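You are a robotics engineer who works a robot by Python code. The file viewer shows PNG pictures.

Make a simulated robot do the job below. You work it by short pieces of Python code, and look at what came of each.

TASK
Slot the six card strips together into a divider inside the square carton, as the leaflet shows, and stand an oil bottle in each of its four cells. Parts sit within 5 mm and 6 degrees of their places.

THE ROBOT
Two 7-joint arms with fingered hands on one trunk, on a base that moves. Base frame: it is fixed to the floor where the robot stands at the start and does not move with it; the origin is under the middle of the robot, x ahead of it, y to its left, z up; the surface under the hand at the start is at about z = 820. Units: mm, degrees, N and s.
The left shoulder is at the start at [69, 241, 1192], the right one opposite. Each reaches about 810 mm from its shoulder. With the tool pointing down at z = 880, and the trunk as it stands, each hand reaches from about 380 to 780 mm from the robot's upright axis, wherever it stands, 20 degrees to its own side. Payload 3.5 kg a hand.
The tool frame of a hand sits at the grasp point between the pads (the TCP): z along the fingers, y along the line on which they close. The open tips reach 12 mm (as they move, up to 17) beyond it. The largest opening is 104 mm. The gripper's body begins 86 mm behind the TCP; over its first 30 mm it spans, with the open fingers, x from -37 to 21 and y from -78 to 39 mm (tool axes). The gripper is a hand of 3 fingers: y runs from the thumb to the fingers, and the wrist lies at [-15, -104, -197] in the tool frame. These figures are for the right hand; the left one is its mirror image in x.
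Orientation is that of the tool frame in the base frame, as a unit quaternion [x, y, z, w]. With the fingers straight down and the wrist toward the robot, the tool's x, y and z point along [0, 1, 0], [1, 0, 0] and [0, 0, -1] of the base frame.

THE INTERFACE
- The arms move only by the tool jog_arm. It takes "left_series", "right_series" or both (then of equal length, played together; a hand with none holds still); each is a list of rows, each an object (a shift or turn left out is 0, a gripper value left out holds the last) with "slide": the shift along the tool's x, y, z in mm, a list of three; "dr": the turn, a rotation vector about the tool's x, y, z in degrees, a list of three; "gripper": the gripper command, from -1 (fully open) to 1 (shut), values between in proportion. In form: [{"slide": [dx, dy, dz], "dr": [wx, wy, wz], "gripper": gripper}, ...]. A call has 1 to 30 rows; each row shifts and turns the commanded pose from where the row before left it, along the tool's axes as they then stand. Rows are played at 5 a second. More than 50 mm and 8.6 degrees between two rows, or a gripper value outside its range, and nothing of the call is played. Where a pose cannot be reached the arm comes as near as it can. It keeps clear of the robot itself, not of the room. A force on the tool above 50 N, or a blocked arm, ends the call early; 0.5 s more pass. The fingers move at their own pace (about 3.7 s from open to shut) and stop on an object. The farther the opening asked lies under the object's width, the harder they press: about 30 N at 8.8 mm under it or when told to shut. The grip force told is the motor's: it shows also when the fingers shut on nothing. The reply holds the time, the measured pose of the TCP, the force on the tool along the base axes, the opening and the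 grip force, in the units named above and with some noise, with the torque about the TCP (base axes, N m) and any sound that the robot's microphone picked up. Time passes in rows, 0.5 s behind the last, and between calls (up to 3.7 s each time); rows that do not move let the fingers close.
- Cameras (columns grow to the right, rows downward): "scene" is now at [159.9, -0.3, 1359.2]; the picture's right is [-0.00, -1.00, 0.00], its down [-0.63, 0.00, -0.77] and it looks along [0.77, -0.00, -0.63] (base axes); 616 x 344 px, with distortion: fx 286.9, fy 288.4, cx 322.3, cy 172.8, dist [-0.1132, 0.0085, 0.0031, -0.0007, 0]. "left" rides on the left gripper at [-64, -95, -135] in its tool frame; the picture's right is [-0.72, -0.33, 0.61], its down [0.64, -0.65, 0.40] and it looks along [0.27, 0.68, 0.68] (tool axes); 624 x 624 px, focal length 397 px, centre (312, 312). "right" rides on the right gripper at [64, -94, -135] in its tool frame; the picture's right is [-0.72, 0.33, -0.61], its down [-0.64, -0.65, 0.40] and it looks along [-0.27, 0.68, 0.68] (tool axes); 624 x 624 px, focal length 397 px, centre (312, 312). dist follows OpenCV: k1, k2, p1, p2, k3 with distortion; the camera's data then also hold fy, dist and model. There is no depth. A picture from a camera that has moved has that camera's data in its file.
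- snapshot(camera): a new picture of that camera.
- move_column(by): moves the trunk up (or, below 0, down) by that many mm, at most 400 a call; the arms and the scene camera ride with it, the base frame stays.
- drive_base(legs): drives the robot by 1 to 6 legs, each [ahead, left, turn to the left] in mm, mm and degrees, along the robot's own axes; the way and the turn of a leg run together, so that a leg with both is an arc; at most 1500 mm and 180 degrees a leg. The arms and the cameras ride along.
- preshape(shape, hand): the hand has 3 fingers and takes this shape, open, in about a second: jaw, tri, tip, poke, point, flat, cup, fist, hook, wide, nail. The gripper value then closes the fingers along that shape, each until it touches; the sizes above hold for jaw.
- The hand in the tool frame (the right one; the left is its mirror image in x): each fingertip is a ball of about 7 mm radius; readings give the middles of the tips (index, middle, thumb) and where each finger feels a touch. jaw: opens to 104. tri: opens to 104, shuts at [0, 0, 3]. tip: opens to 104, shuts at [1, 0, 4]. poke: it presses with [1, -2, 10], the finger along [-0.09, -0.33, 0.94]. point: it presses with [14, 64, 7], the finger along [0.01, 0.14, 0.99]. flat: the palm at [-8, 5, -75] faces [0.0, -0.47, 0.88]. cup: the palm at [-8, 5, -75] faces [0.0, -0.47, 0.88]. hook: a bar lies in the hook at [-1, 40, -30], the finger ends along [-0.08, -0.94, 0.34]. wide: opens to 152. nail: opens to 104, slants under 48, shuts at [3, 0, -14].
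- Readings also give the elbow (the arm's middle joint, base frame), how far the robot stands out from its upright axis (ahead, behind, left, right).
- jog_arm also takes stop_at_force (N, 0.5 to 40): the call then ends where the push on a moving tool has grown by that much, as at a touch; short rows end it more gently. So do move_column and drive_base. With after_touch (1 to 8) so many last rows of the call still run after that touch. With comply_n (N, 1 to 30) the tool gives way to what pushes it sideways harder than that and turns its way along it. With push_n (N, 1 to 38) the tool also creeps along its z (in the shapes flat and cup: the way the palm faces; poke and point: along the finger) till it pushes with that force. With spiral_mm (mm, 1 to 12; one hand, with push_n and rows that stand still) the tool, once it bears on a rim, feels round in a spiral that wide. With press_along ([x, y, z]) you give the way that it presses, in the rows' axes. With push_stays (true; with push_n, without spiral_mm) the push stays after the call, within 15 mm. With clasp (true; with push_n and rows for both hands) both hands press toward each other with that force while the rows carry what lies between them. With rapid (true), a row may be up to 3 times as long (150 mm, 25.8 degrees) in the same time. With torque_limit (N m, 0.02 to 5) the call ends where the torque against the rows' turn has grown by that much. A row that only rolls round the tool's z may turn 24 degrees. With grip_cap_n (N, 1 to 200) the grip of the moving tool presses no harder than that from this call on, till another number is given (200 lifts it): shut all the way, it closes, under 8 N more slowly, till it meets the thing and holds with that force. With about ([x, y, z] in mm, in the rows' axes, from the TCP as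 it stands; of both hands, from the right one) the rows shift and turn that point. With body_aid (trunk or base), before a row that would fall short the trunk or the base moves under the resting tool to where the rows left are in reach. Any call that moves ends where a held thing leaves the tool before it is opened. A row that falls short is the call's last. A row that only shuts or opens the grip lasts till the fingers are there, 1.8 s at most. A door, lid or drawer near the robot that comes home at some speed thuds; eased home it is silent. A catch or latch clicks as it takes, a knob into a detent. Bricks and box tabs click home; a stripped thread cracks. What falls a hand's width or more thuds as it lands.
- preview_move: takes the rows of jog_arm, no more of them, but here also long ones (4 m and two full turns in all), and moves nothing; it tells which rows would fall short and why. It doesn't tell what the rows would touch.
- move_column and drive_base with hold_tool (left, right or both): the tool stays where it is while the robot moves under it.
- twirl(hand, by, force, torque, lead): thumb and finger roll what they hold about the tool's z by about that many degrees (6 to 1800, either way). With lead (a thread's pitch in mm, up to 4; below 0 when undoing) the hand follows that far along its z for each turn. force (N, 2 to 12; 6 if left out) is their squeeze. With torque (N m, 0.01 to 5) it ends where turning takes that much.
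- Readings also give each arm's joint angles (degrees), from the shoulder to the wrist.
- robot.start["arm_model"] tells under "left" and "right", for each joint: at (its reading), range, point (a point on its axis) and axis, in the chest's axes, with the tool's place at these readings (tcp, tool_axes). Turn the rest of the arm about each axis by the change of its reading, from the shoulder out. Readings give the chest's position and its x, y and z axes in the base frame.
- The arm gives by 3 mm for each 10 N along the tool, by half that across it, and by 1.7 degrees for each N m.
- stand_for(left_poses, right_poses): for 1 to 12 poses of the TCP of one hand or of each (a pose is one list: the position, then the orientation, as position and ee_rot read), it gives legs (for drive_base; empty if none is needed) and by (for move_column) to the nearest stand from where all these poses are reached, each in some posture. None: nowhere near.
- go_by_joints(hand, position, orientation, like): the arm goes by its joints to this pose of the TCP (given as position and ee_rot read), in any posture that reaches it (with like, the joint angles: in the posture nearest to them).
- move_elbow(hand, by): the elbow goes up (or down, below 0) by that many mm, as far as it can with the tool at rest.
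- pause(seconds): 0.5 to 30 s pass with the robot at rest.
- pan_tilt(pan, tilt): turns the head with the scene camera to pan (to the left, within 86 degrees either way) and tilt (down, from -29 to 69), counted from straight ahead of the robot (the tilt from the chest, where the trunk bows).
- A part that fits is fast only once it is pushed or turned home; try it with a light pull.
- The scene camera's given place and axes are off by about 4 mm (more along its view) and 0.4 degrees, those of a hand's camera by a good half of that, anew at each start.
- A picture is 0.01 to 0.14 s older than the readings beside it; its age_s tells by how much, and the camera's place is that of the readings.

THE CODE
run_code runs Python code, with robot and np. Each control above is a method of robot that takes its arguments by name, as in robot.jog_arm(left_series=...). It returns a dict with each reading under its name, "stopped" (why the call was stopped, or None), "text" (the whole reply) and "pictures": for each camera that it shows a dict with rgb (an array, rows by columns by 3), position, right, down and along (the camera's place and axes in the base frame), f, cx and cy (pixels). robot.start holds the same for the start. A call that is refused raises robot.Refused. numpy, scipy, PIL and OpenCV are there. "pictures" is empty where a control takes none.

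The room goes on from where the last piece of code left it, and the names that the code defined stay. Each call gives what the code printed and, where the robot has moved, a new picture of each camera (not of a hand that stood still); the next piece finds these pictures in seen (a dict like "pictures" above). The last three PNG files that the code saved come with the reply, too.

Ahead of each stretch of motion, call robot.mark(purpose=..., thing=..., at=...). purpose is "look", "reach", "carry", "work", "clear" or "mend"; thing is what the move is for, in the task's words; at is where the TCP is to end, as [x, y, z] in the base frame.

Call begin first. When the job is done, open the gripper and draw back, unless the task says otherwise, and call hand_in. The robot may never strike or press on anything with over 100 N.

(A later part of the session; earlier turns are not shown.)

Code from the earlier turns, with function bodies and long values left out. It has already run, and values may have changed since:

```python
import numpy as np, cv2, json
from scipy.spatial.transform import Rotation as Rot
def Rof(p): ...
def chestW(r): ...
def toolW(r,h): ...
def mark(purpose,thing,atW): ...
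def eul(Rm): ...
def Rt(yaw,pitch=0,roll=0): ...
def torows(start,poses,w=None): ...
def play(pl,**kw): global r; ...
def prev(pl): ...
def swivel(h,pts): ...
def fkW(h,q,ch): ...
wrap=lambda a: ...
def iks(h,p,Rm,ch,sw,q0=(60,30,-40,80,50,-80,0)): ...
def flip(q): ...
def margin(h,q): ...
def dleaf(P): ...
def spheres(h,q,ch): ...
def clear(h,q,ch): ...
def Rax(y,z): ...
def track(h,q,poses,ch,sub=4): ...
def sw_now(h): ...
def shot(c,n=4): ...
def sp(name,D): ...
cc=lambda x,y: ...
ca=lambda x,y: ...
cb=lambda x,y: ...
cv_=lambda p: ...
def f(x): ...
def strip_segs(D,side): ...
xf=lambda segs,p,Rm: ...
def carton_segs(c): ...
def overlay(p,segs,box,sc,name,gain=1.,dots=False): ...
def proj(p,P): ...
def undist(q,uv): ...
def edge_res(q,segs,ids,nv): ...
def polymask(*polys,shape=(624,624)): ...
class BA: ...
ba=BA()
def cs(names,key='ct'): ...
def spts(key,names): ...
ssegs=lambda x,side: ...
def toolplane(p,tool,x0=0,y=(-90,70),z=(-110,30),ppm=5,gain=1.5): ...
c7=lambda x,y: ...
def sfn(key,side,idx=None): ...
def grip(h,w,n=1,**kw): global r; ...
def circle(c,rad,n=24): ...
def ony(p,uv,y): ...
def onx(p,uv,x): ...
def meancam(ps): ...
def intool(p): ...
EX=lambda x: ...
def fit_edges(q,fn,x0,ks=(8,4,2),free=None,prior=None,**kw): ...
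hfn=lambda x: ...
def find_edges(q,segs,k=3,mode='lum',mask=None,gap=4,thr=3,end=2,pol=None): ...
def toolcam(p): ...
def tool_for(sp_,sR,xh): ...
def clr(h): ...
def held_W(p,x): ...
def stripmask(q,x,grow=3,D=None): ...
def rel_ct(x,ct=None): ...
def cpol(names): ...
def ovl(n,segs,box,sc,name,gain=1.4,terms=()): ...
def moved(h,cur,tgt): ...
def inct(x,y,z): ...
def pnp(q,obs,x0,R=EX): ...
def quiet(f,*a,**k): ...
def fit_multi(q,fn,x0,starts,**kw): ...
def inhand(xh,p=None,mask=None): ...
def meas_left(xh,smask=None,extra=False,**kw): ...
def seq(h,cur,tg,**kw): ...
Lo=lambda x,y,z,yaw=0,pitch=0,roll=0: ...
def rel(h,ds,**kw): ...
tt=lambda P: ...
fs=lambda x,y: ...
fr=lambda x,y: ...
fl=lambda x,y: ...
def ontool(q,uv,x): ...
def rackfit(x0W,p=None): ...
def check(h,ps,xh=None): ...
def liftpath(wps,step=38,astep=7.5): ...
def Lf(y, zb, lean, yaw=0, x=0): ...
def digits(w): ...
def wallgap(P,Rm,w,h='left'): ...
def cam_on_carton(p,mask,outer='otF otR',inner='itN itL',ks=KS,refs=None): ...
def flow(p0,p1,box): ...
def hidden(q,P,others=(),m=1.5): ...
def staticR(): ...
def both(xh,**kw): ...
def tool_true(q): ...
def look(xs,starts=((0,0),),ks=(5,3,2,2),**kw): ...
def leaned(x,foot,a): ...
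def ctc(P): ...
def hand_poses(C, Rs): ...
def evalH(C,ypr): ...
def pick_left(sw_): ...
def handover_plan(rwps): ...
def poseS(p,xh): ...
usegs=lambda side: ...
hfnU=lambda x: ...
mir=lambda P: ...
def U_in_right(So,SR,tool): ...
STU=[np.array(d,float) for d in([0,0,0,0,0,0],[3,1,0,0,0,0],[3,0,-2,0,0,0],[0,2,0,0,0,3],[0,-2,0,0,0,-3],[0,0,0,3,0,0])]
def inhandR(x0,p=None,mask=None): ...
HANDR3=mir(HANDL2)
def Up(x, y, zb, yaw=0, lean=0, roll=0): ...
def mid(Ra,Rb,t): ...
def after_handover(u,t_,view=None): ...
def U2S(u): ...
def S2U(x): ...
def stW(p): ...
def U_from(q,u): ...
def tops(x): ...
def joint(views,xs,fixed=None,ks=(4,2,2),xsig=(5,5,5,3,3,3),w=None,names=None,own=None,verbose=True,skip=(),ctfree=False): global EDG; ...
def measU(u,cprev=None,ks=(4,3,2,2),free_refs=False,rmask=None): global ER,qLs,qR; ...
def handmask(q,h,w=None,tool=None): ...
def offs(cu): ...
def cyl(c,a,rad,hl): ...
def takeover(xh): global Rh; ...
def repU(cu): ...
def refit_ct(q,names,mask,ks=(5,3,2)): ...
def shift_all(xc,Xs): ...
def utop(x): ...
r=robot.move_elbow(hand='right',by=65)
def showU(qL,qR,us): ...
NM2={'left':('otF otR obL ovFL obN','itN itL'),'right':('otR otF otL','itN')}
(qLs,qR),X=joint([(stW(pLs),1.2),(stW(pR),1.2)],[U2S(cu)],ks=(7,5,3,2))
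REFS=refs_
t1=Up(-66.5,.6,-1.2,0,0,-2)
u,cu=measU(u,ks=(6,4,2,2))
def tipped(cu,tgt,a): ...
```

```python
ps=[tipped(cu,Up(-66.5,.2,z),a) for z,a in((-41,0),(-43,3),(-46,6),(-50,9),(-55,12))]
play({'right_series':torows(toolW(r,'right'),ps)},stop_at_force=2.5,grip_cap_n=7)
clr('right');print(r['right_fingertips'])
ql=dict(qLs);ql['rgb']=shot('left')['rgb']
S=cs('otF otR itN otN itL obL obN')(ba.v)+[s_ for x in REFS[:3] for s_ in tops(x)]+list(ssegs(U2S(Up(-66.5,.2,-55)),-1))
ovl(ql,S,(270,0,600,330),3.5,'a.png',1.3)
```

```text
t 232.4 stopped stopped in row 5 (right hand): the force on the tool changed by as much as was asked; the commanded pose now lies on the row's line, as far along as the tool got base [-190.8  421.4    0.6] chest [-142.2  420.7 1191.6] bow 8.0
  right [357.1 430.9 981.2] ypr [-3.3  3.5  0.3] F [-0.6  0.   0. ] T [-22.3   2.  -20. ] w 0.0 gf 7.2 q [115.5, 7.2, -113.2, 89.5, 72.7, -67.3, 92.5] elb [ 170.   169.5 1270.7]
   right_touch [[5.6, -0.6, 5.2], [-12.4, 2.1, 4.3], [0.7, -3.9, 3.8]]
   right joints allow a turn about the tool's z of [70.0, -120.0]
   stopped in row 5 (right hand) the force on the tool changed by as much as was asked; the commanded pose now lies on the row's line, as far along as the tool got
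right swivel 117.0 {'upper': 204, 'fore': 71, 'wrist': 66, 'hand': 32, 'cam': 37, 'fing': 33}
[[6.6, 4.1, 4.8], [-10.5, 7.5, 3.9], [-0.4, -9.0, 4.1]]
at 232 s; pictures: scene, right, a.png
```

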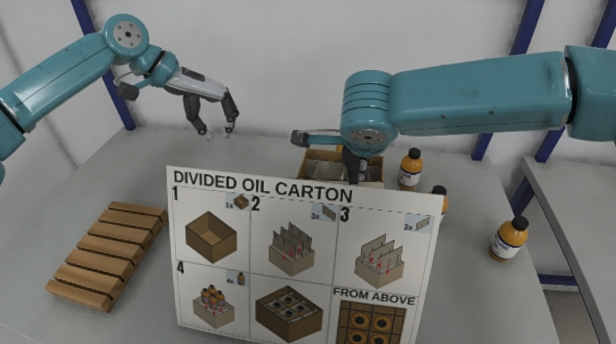

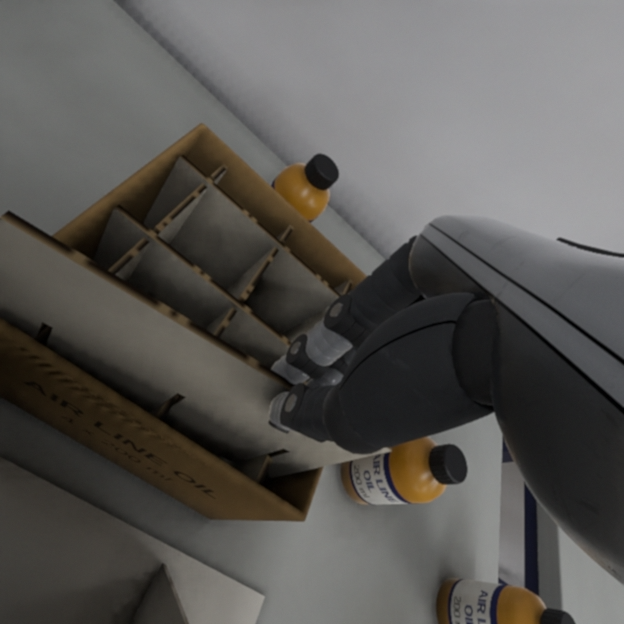

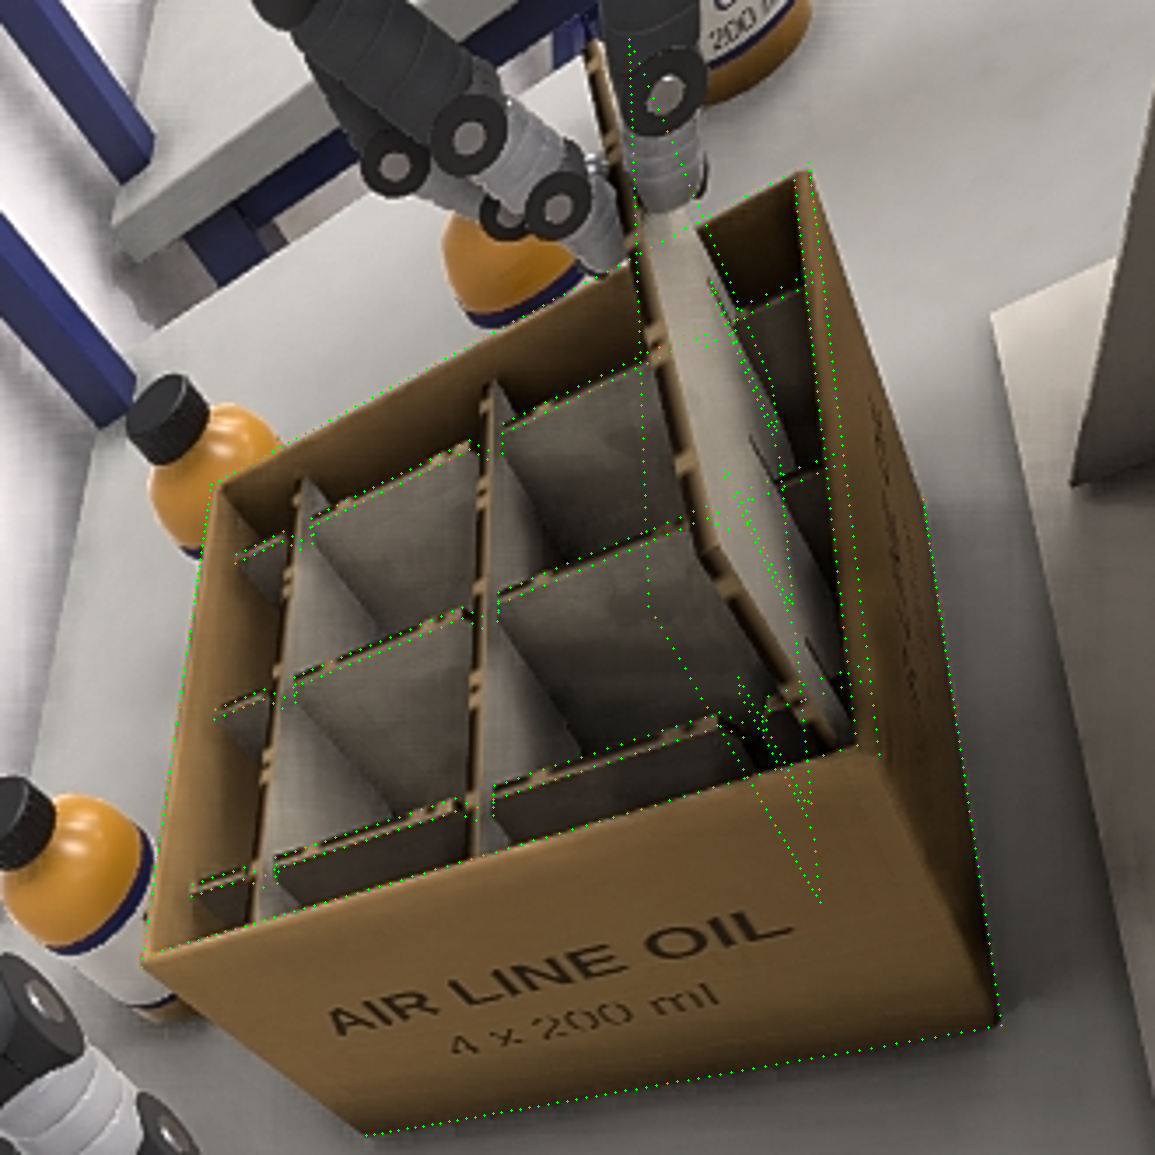

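```python
pR=shot('right');print(STU)
def lowmask(q):
    # what the near wall hides
    e=cs('itN')(ba.v)[0];a,b=proj(q,np.array([e[0]*.8+e[1]*.2,e[0]*.2+e[1]*.8]));yy,xx=np.mgrid[:624,:624];s=((b-a)[0]*(yy-a[1])-(b-a)[1]*(xx-a[0]))/np.linalg.norm(b-a)
    s*=np.sign(s[623,0]);return s>-6
best=None
for rz in(-7,-10,-13):
    uu=inhandR(np.array([32,-1.5+32*np.sin(np.radians(rz)),-6.8,3,0,rz]),pR,polymask(HANDR3)|lowmask(stW(pR)))
ovl(cv_(intool(pR)),hfnU(uu),(0,180,420,560),3,'b.png',1.8)
```

```text
[array([0., 0., 0., 0., 0., 0.]), array([3., 1., 0., 0., 0., 0.]), array([ 3.,  0., -2.,  0.,  0.,  0.]), array([0., 2., 0., 0., 0., 3.]), array([ 0., -2.,  0.,  0.,  0., -3.]), array([0., 0., 0., 3., 0., 0.])]
fit [30.94, -7.96, -6.21, -0.01, -0.24, -8.64] inliers 125
fit [31.01, -8.29, -6.75, 0.04, -0.03, -8.77] inliers 129
fit [30.95, -7.96, -6.21, -0.01, -0.24, -8.64] inliers 125
at 232 s; pictures: b.png
```

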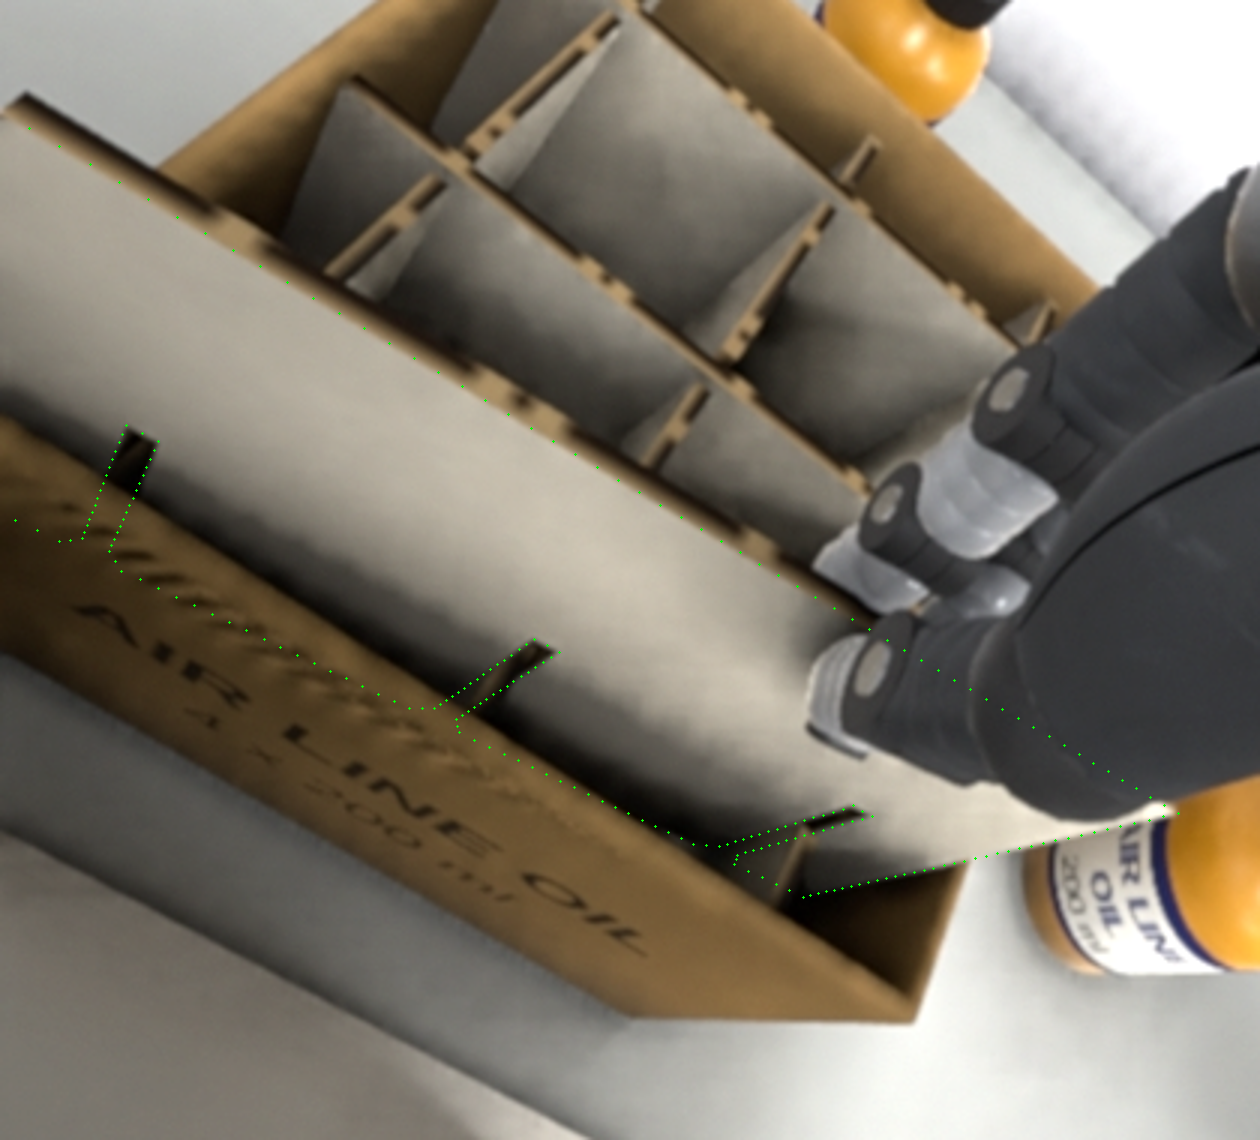

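```python
hidden0=hidden
def hidden(q,P,L):
    a=ctc(P)
    if a[2]<-1 and max(abs(a[0]),abs(a[1]))<92:
        b=ctc(q['position']);c=a+(b-a)*(-a[2]/(b[2]-a[2]))
        if max(abs(c[0]),abs(c[1]))>88:return True
    return hidden0(q,P,L)
def measU2(u,ks=(5,3,2,2)):
    global qLs,qR
    pR=shot('right');u=inhandR(u,pR,polymask(HANDR3)|lowmask(stW(pR)))
    P0_,R0=qR['tool'];P1_,R1=pR['tool'];dR=R1@R0.T;q=dict(pR);q['position']=P1_+dR@(qR['position']-P0_);q['right'],q['down'],q['along']=(dR@Rof(qR)).T
    ql=dict(qLs);ql['rgb']=shot('left')['rgb'];x0=U2S(U_from(q,u))
    (qLs,qR),X=joint([(ql,.4),(q,1)],[x0],ks=ks,names={'left':NM2['left'],'right':('otR otF otL','')});return u,S2U(X[0])
def repU2(cu):
    Rm=Rt(*cu[3:]);print('top',ctc(cu[:3]),'ypr',cu[3:]-[ba.v['ct'][2],0,0],'slot ends',[ctc(cu[:3]+Rm@[a,0,55]).round(1).tolist() for a in(-65,0,65)])
u,cu=measU2(uu);repU2(cu);showU(qLs,qR,[cu])
```

```text
fit [30.98, -8.15, -6.52, 0.03, -0.1, -8.72] inliers 128
views [0.28, 0.31, -0.52, 0.01, 0.02, -0.22, 0.24, -0.14, -2.11, 0.03, 0.02, -0.64] ct [0.0, 0.0] n [103, 61, 75, 31, 28, 30, 27, 33, 10, 65, 146, 29, 16, 5, 0, 31, 18] med 0.15
strip [349.71, 464.1, 876.66, 5.86, 3.41, 180.47]
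corners in carton (slotted -,+ ; plain -,+): [[-88.2, 88.2, -47.4], [-66.9, -87.3, -48.8], [-81.6, 88.1, 62.4], [-60.3, -87.4, 60.9]] inner half 89.89
top [-71.    0.3  61.6] ypr [6.9 3.4 0.5] slot ends [[-66.5, -64.1, 6.2], [-74.3, 0.4, 6.7], [-82.1, 64.9, 7.3]]
at 232 s; pictures: a.png, b.png
```

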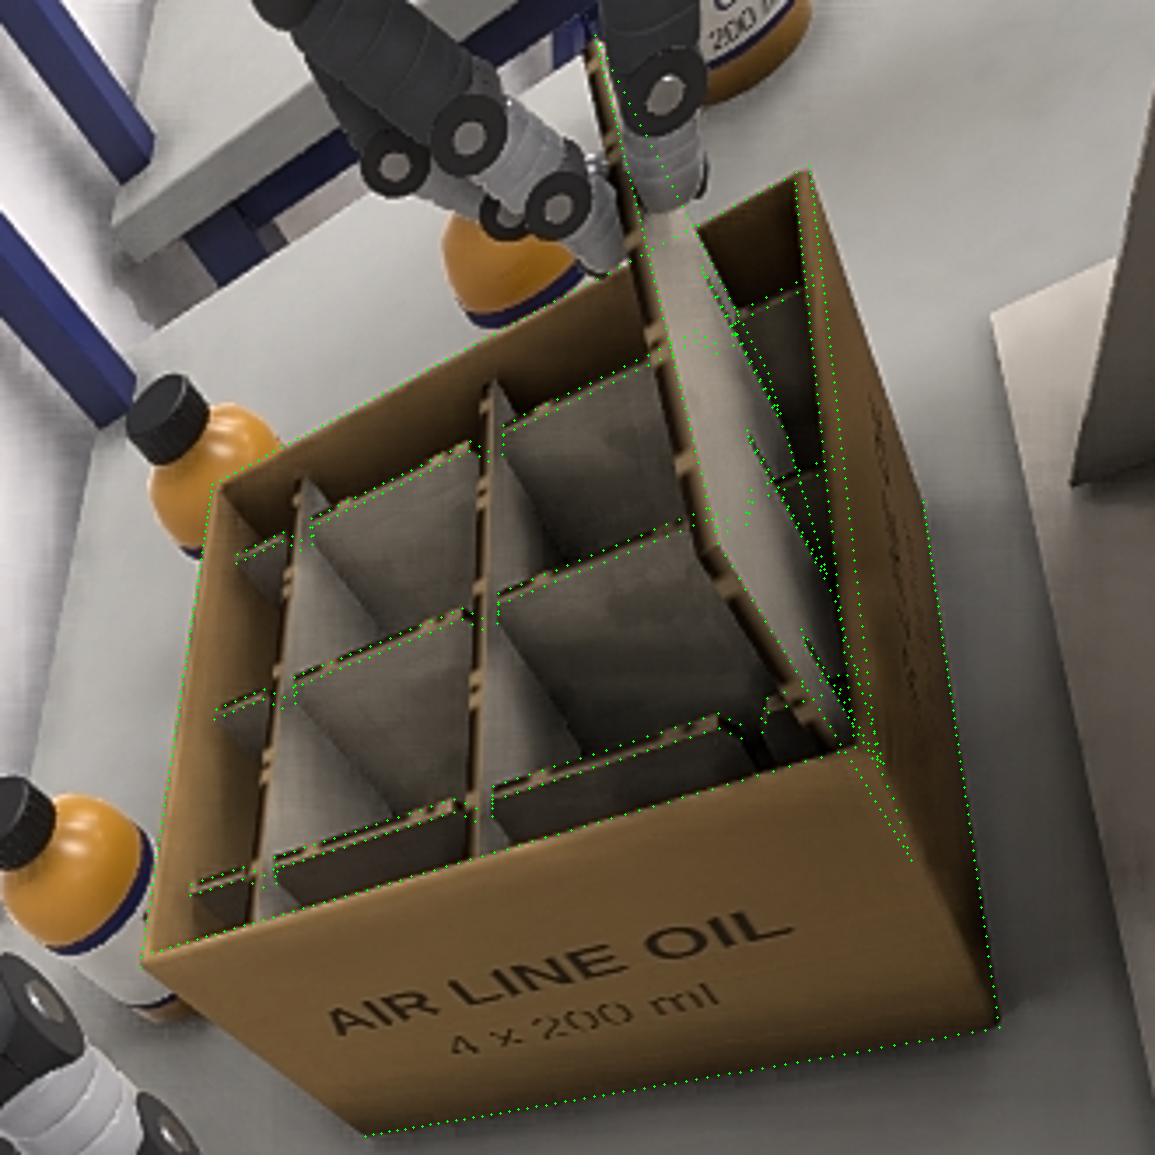

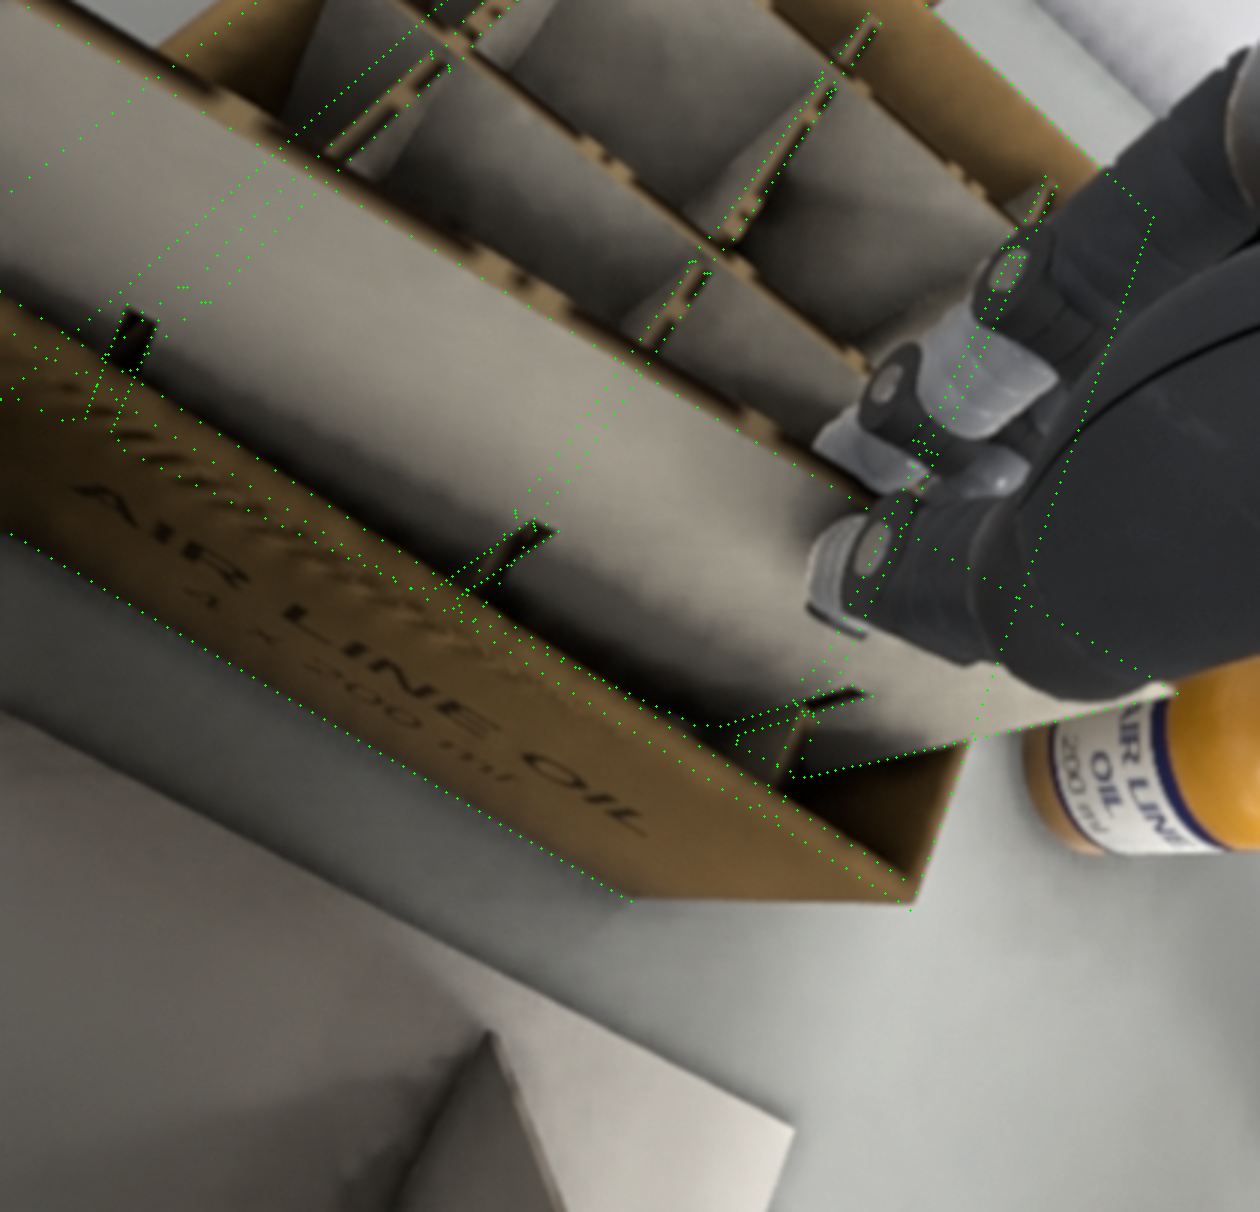

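```python
def Ue(x,y,ze,yaw=0,lean=0,roll=0):
    Rm=Rt(ba.v['ct'][2]+yaw,lean,roll);return np.r_[inct(x,y,ze)-Rm@[0,0,55],eul(Rm)]
t1=Ue(-66.5,.3,-2,0,4,.2);P,Rm=moved('right',cu,t1);q=track('right',r['right_joint angles'],[(P,Rm)],chestW(r))[0];print(P,eul(Rm),clear('right',q,chestW(r)))
mark('mend','card strip',P)
play(seq('right',cu,[Ue(-70.4,.3,5,3.5,3.7,.3),Ue(-66.5,.3,2,0,4,.2),t1]),stop_at_force=3)
u,cu=measU2(u);repU2(cu);showU(qLs,qR,[cu]);clr('right')
```

```text
[361.4 430.6 972.6] [-10.3   4.   -0.1] {'upper': 192, 'fore': 65, 'wrist': 59, 'hand': 33, 'cam': 36, 'fing': 40}
t 233.4 stopped None base [-190.7  421.4    0.6] chest [-142.2  420.7 1191.6] bow 8.0
  right [360.  430.6 972.8] ypr [-9.9  3.8 -0.2] F [-0.5  0.4 -0.7] T [  3.9  44.5 -10. ] w 0.0 gf 6.8 q [114.2, 4.6, -113.4, 86.0, 73.6, -70.9, 97.1] elb [ 174.   183.9 1266.1]
   right_touch [[5.8, -1.0, 4.7], [-11.4, 1.9, 3.9], [0.3, -4.2, 4.0]]
   right joints allow a turn about the tool's z of [60.0, -130.0]
fit [31.02, -8.07, -5.89, 0.88, -0.66, -9.14] inliers 123
views [0.07, -0.02, 0.26, -0.0, -0.01, 0.01, 0.21, -1.22, 0.93, -0.15, -0.02, 0.21] ct [-0.0, 0.0] n [101, 61, 54, 28, 27, 27, 28, 35, 5, 71, 114, 33, 8, 8, 6, 36] med 0.16
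strip [354.58, 463.47, 867.53, -0.39, 5.01, 179.88]
corners in carton (slotted -,+ ; plain -,+): [[-73.7, 88.3, -57.4], [-71.6, -88.5, -57.0], [-64.1, 88.6, 52.1], [-62.0, -88.2, 52.4]] inner half 89.89
top [-63.1   0.2  52.3] ypr [ 0.7  5.  -0.1] slot ends [[-67.1, -64.9, -2.4], [-67.9, 0.1, -2.5], [-68.6, 65.1, -2.6]]
right swivel 117.1 {'upper': 191, 'fore': 64, 'wrist': 59, 'hand': 31, 'cam': 35, 'fing': 38}
at 233 s; pictures: scene, right, a.png, b.png
```

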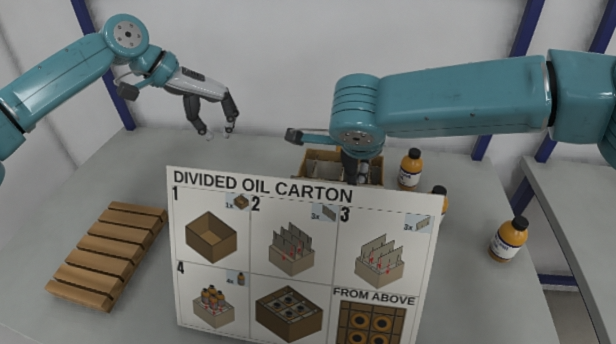

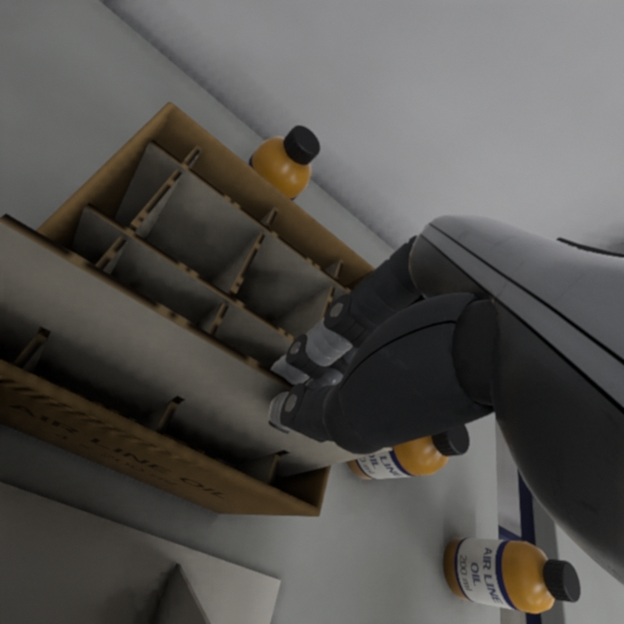

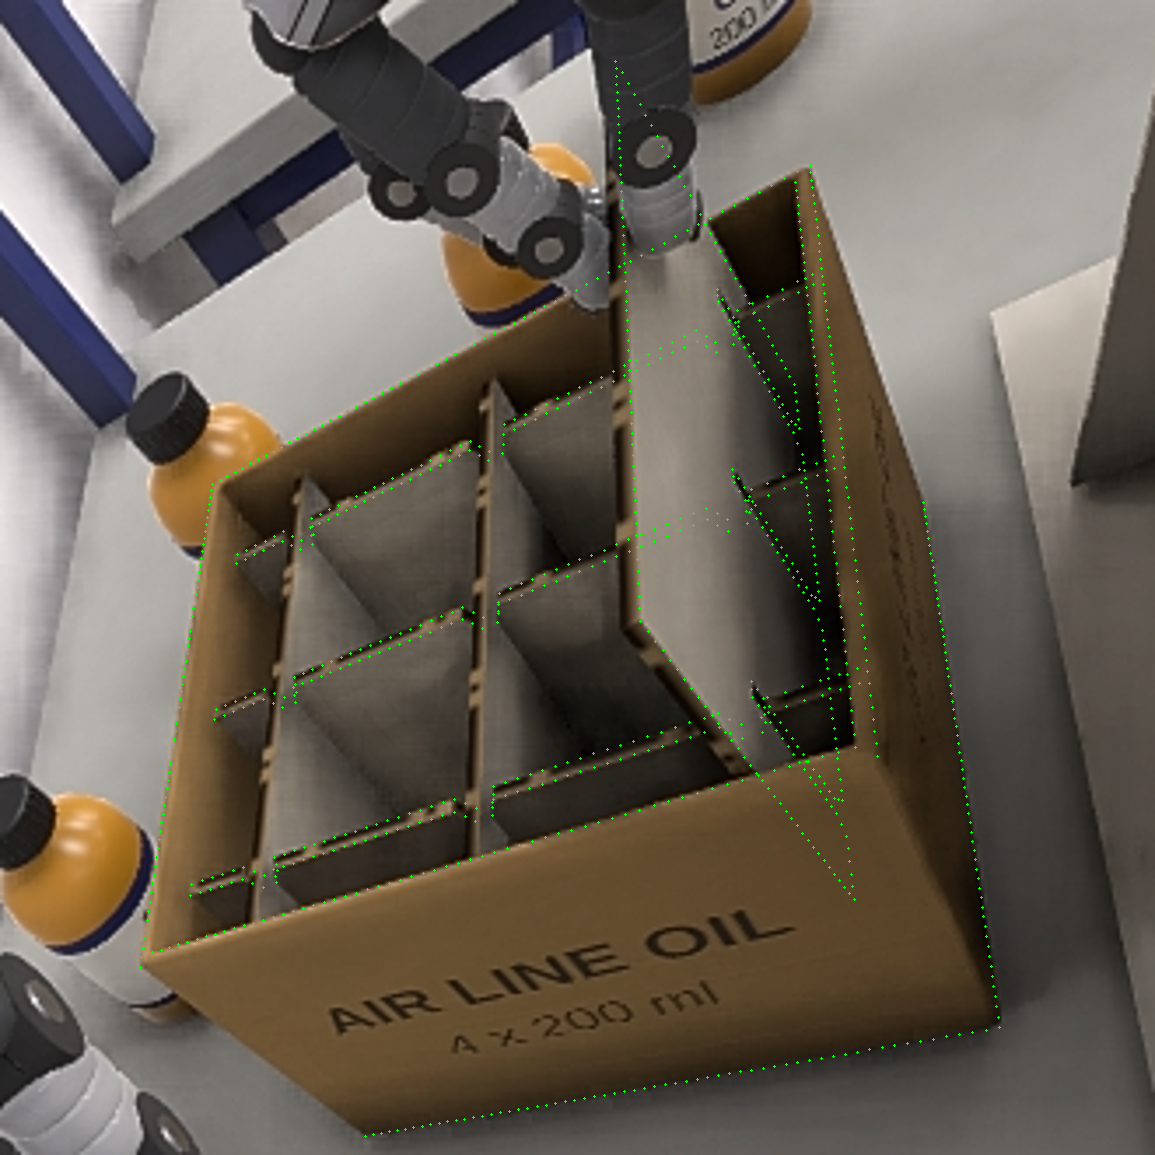

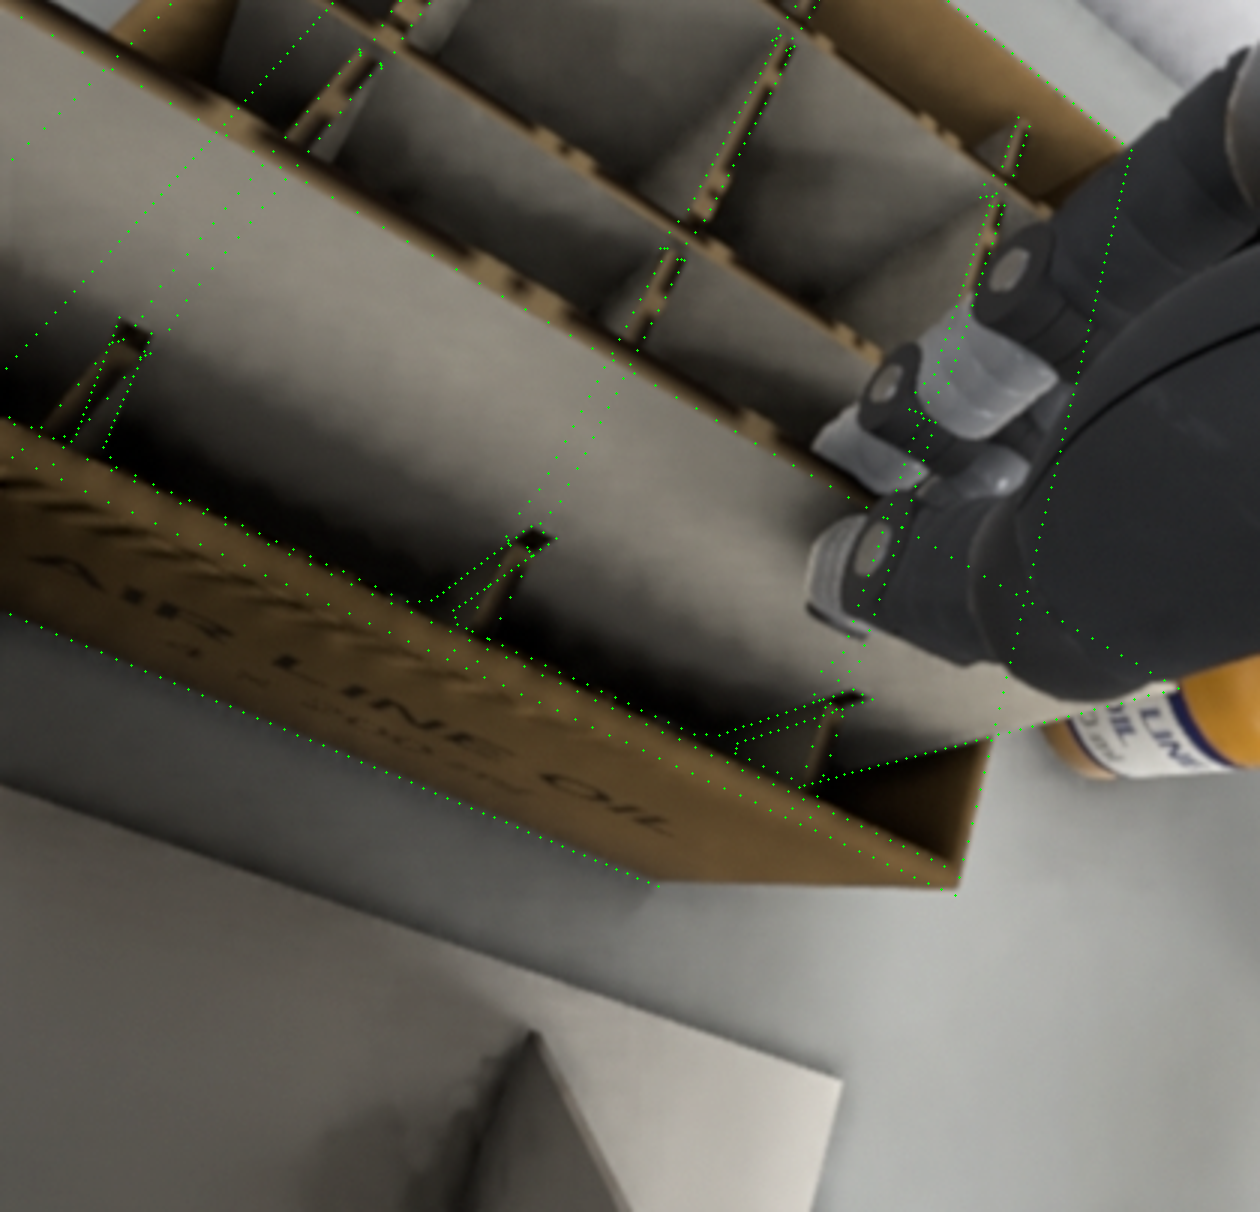

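```python
mark('work','card strip',moved('right',cu,Ue(-66.5,.2,-35))[0])
play(seq('right',cu,[Ue(-66.1,.2,-6,-.2,5),Ue(-66.4,.2,-11,-.2,5),Ue(-66.7,.2,-16,-.2,5)]),stop_at_force=2.5)
ql=dict(qLs);ql['rgb']=shot('left')['rgb']
u,cu=measU2(u);repU2(cu);showU(qLs,qR,[cu]);clr('right')
```

```text
t 234.4 stopped None base [-190.7  421.4    0.6] chest [-142.2  420.7 1191.6] bow 8.0
  right [361.9 430.5 959.2] ypr [-10.9   3.8  -0.2] F [-0.  -1.  -0.5] T [19.  11.8 10. ] w 0.0 gf 6.9 q [112.7, 4.1, -114.2, 85.6, 72.2, -70.6, 98.7] elb [ 175.1  185.4 1256.7]
   right_touch [[5.5, -1.1, 5.0], [-12.3, 2.0, 3.4], [0.0, -4.2, 2.4]]
   right joints allow a turn about the tool's z of [60.0, -120.0]
fit [31.15, -8.26, -6.05, 0.22, -0.72, -9.33] inliers 104
views [-0.07, -0.03, 0.01, -0.0, 0.0, -0.0, 0.02, 1.22, -0.5, 0.09, -0.11, -0.11] ct [-0.0, 0.0] n [99, 61, 51, 30, 29, 28, 29, 34, 6, 75, 106, 33, 19, 9, 4, 42] med 0.16
strip [356.86, 463.81, 854.72, -0.91, 4.2, 179.85]
corners in carton (slotted -,+ ; plain -,+): [[-70.6, 88.7, -70.3], [-70.1, -88.1, -69.8], [-62.6, 89.0, 39.4], [-62.1, -87.8, 39.8]] inner half 89.89
top [-62.4   0.6  39.6] ypr [ 0.2  4.2 -0.2] slot ends [[-66.2, -64.6, -15.1], [-66.4, 0.4, -15.3], [-66.6, 65.4, -15.4]]
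right swivel 117.0 {'upper': 183, 'fore': 50, 'wrist': 45, 'hand': 23, 'cam': 24, 'fing': 42}
at 234 s; pictures: scene, right, a.png, b.png
```

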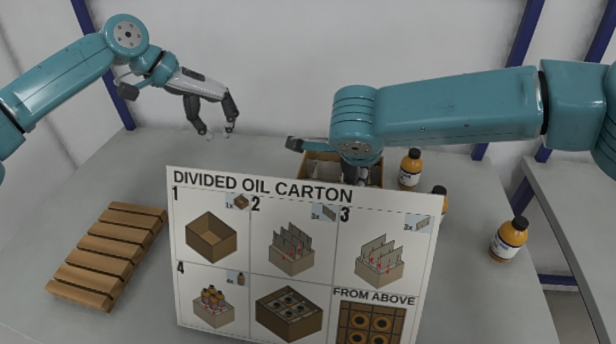

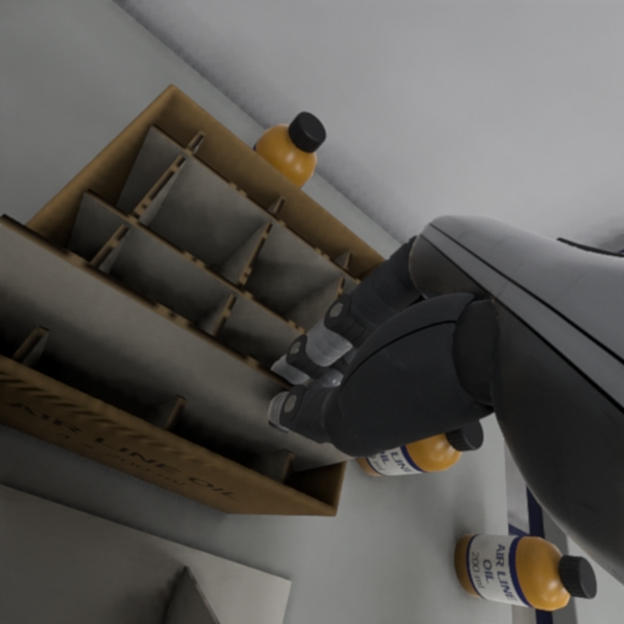

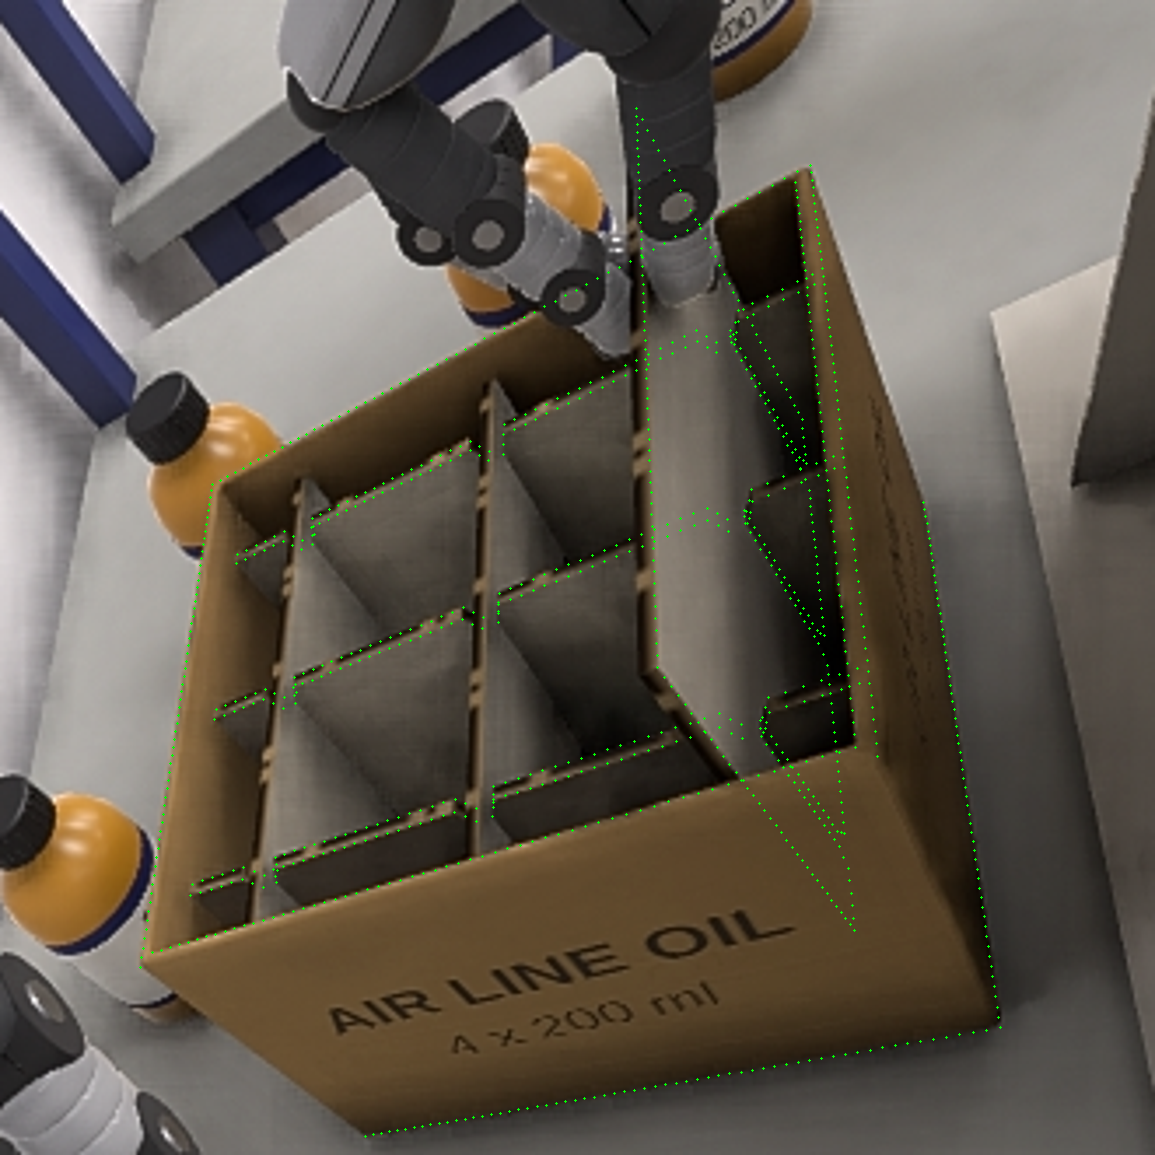

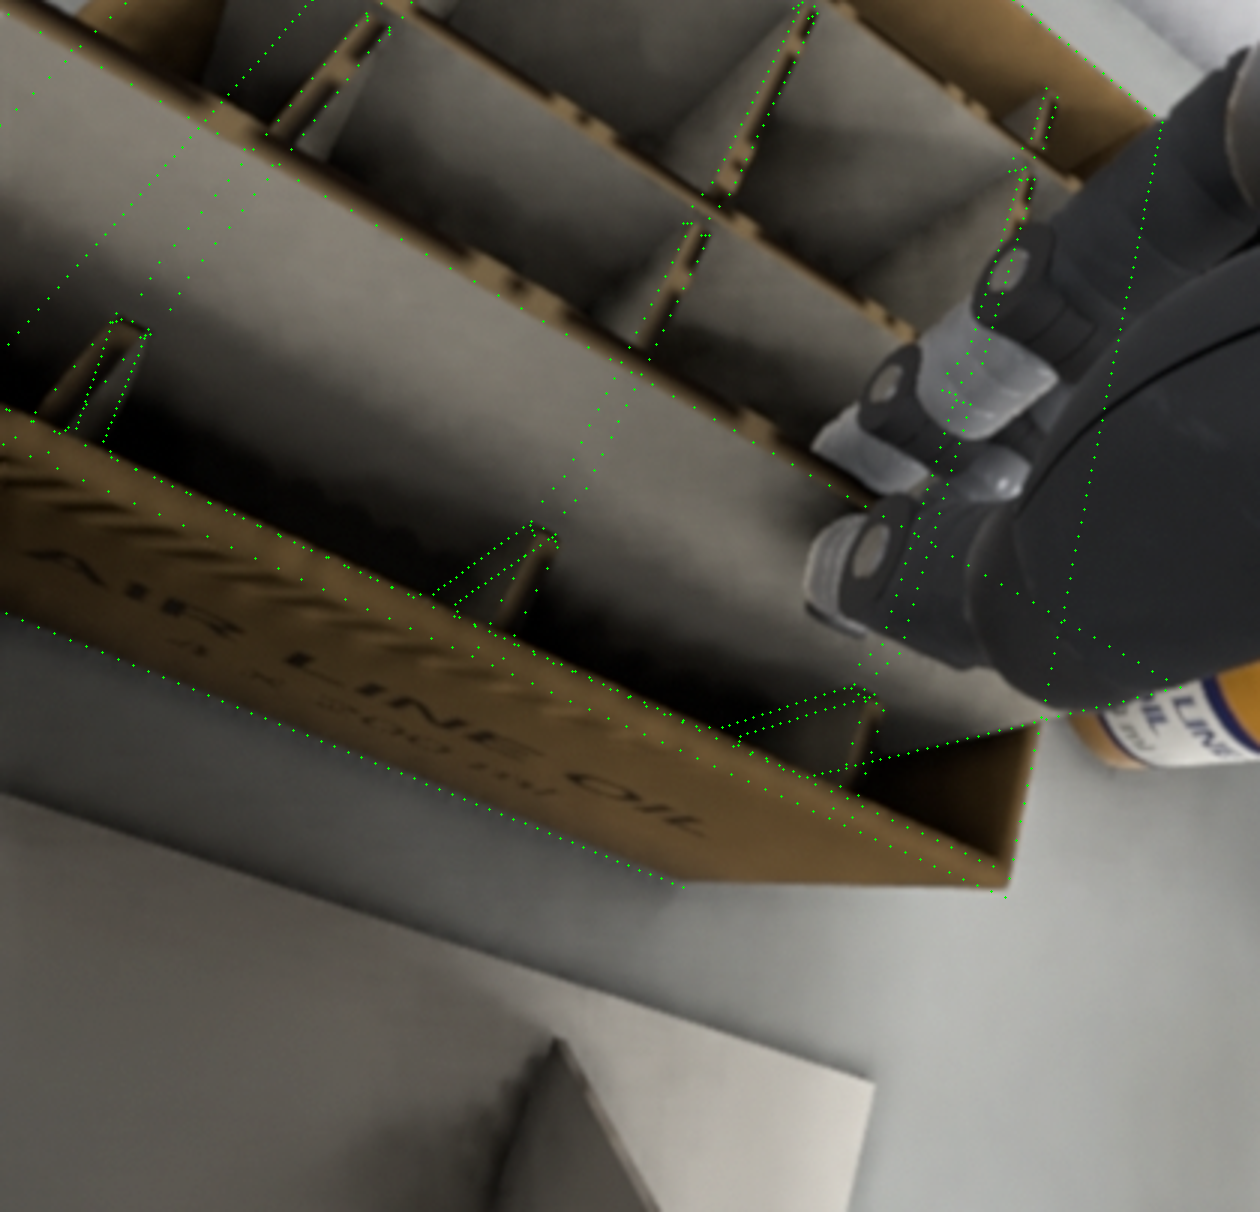

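```python
ps=[tipped(cu,Ue(-66.7,.3,ze,0,l),hp-l+.4) for ze,l,hp in((-19,3.5,4),(-23,2.5,6),(-28,1.5,9),(-33,1,12),(-39,.8,13.5))]
for (P,Rm),q in zip(ps,track('right',r['right_joint angles'],ps,chestW(r))):print(P.round(1),eul(Rm).round(1),clear('right',q,chestW(r)),[wallgap(P,Rm,w,'right')['th'][0] for w in(0,10)])
if check('right',ps)>=15:
    play({'right_series':torows(toolW(r,'right'),ps)},stop_at_force=3)
    clr('right');print(r['right_fingertips'])
    ql=dict(qLs);ql['rgb']=shot('left')['rgb']
    S=cs('otF otR itN otN itL obL obN')(ba.v)+[s_ for x in REFS[:3] for s_ in tops(x)]+list(ssegs(U2S(Ue(-66.7,.3,-39)),-1))
    ovl(ql,S,(270,0,600,330),3.5,'a.png',1.3)
```

```text
[361.  430.2 955.4] [-11.    4.   -0.1] {'upper': 181, 'fore': 48, 'wrist': 42, 'hand': 23, 'cam': 23, 'fing': 44} [25.3, 23.4]
[360.3 430.2 951.3] [-11.    6.   -0.5] {'upper': 177, 'fore': 48, 'wrist': 41, 'hand': 25, 'cam': 25, 'fing': 48} [21.6, 19.8]
[359.6 430.2 946.2] [-11.1   8.9  -1. ] {'upper': 171, 'fore': 49, 'wrist': 42, 'hand': 30, 'cam': 29, 'fing': 53} [17.3, 15.4]
[359.3 430.2 941.1] [-11.2  11.9  -1.5] {'upper': 165, 'fore': 51, 'wrist': 44, 'hand': 35, 'cam': 35, 'fing': 58} [13.5, 11.4]
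[359.3 430.3 935. ] [-11.3  13.4  -1.8] {'upper': 159, 'fore': 49, 'wrist': 41, 'hand': 37, 'cam': 36, 'fing': 63} [9.7, 6.7]
leaflet clearance [23, 25, 29, 35, 36] joint margin [27, 26, 26, 26, 25] end swivel 114
t 236.2 stopped stopped in row 5 (right hand): the force on the tool changed by as much as was asked; the commanded pose now lies on the row's line, as far along as the tool got base [-190.7  421.4    0.6] chest [-142.2  420.7 1191.6] bow 8.0
  right [359.  429.2 939.4] ypr [-11.1  12.3  -1.4] F [ 0.3 -0.3  0.8] T [ 15.1 -32.8  50. ] w 0.0 gf 7.0 q [108.3, 3.3, -111.9, 77.1, 79.6, -71.0, 88.5] elb [ 181.8  192.4 1233.2]
   right_touch [[6.1, -1.3, 5.1], [-12.0, 1.9, 3.8], [0.8, -5.4, 3.3]]
   right joints allow a turn about the tool's z of [50.0, -110.0]
   stopped in row 5 (right hand) the force on the tool changed by as much as was asked; the commanded pose now lies on the row's line, as far along as the tool got
right swivel 113.2 {'upper': 162, 'fore': 50, 'wrist': 42, 'hand': 34, 'cam': 34, 'fing': 58}
[[7.2, 3.5, 3.5], [-11.2, 6.5, 3.2], [-0.2, -10.1, 3.6]]
at 236 s; pictures: scene, right, a.png
```

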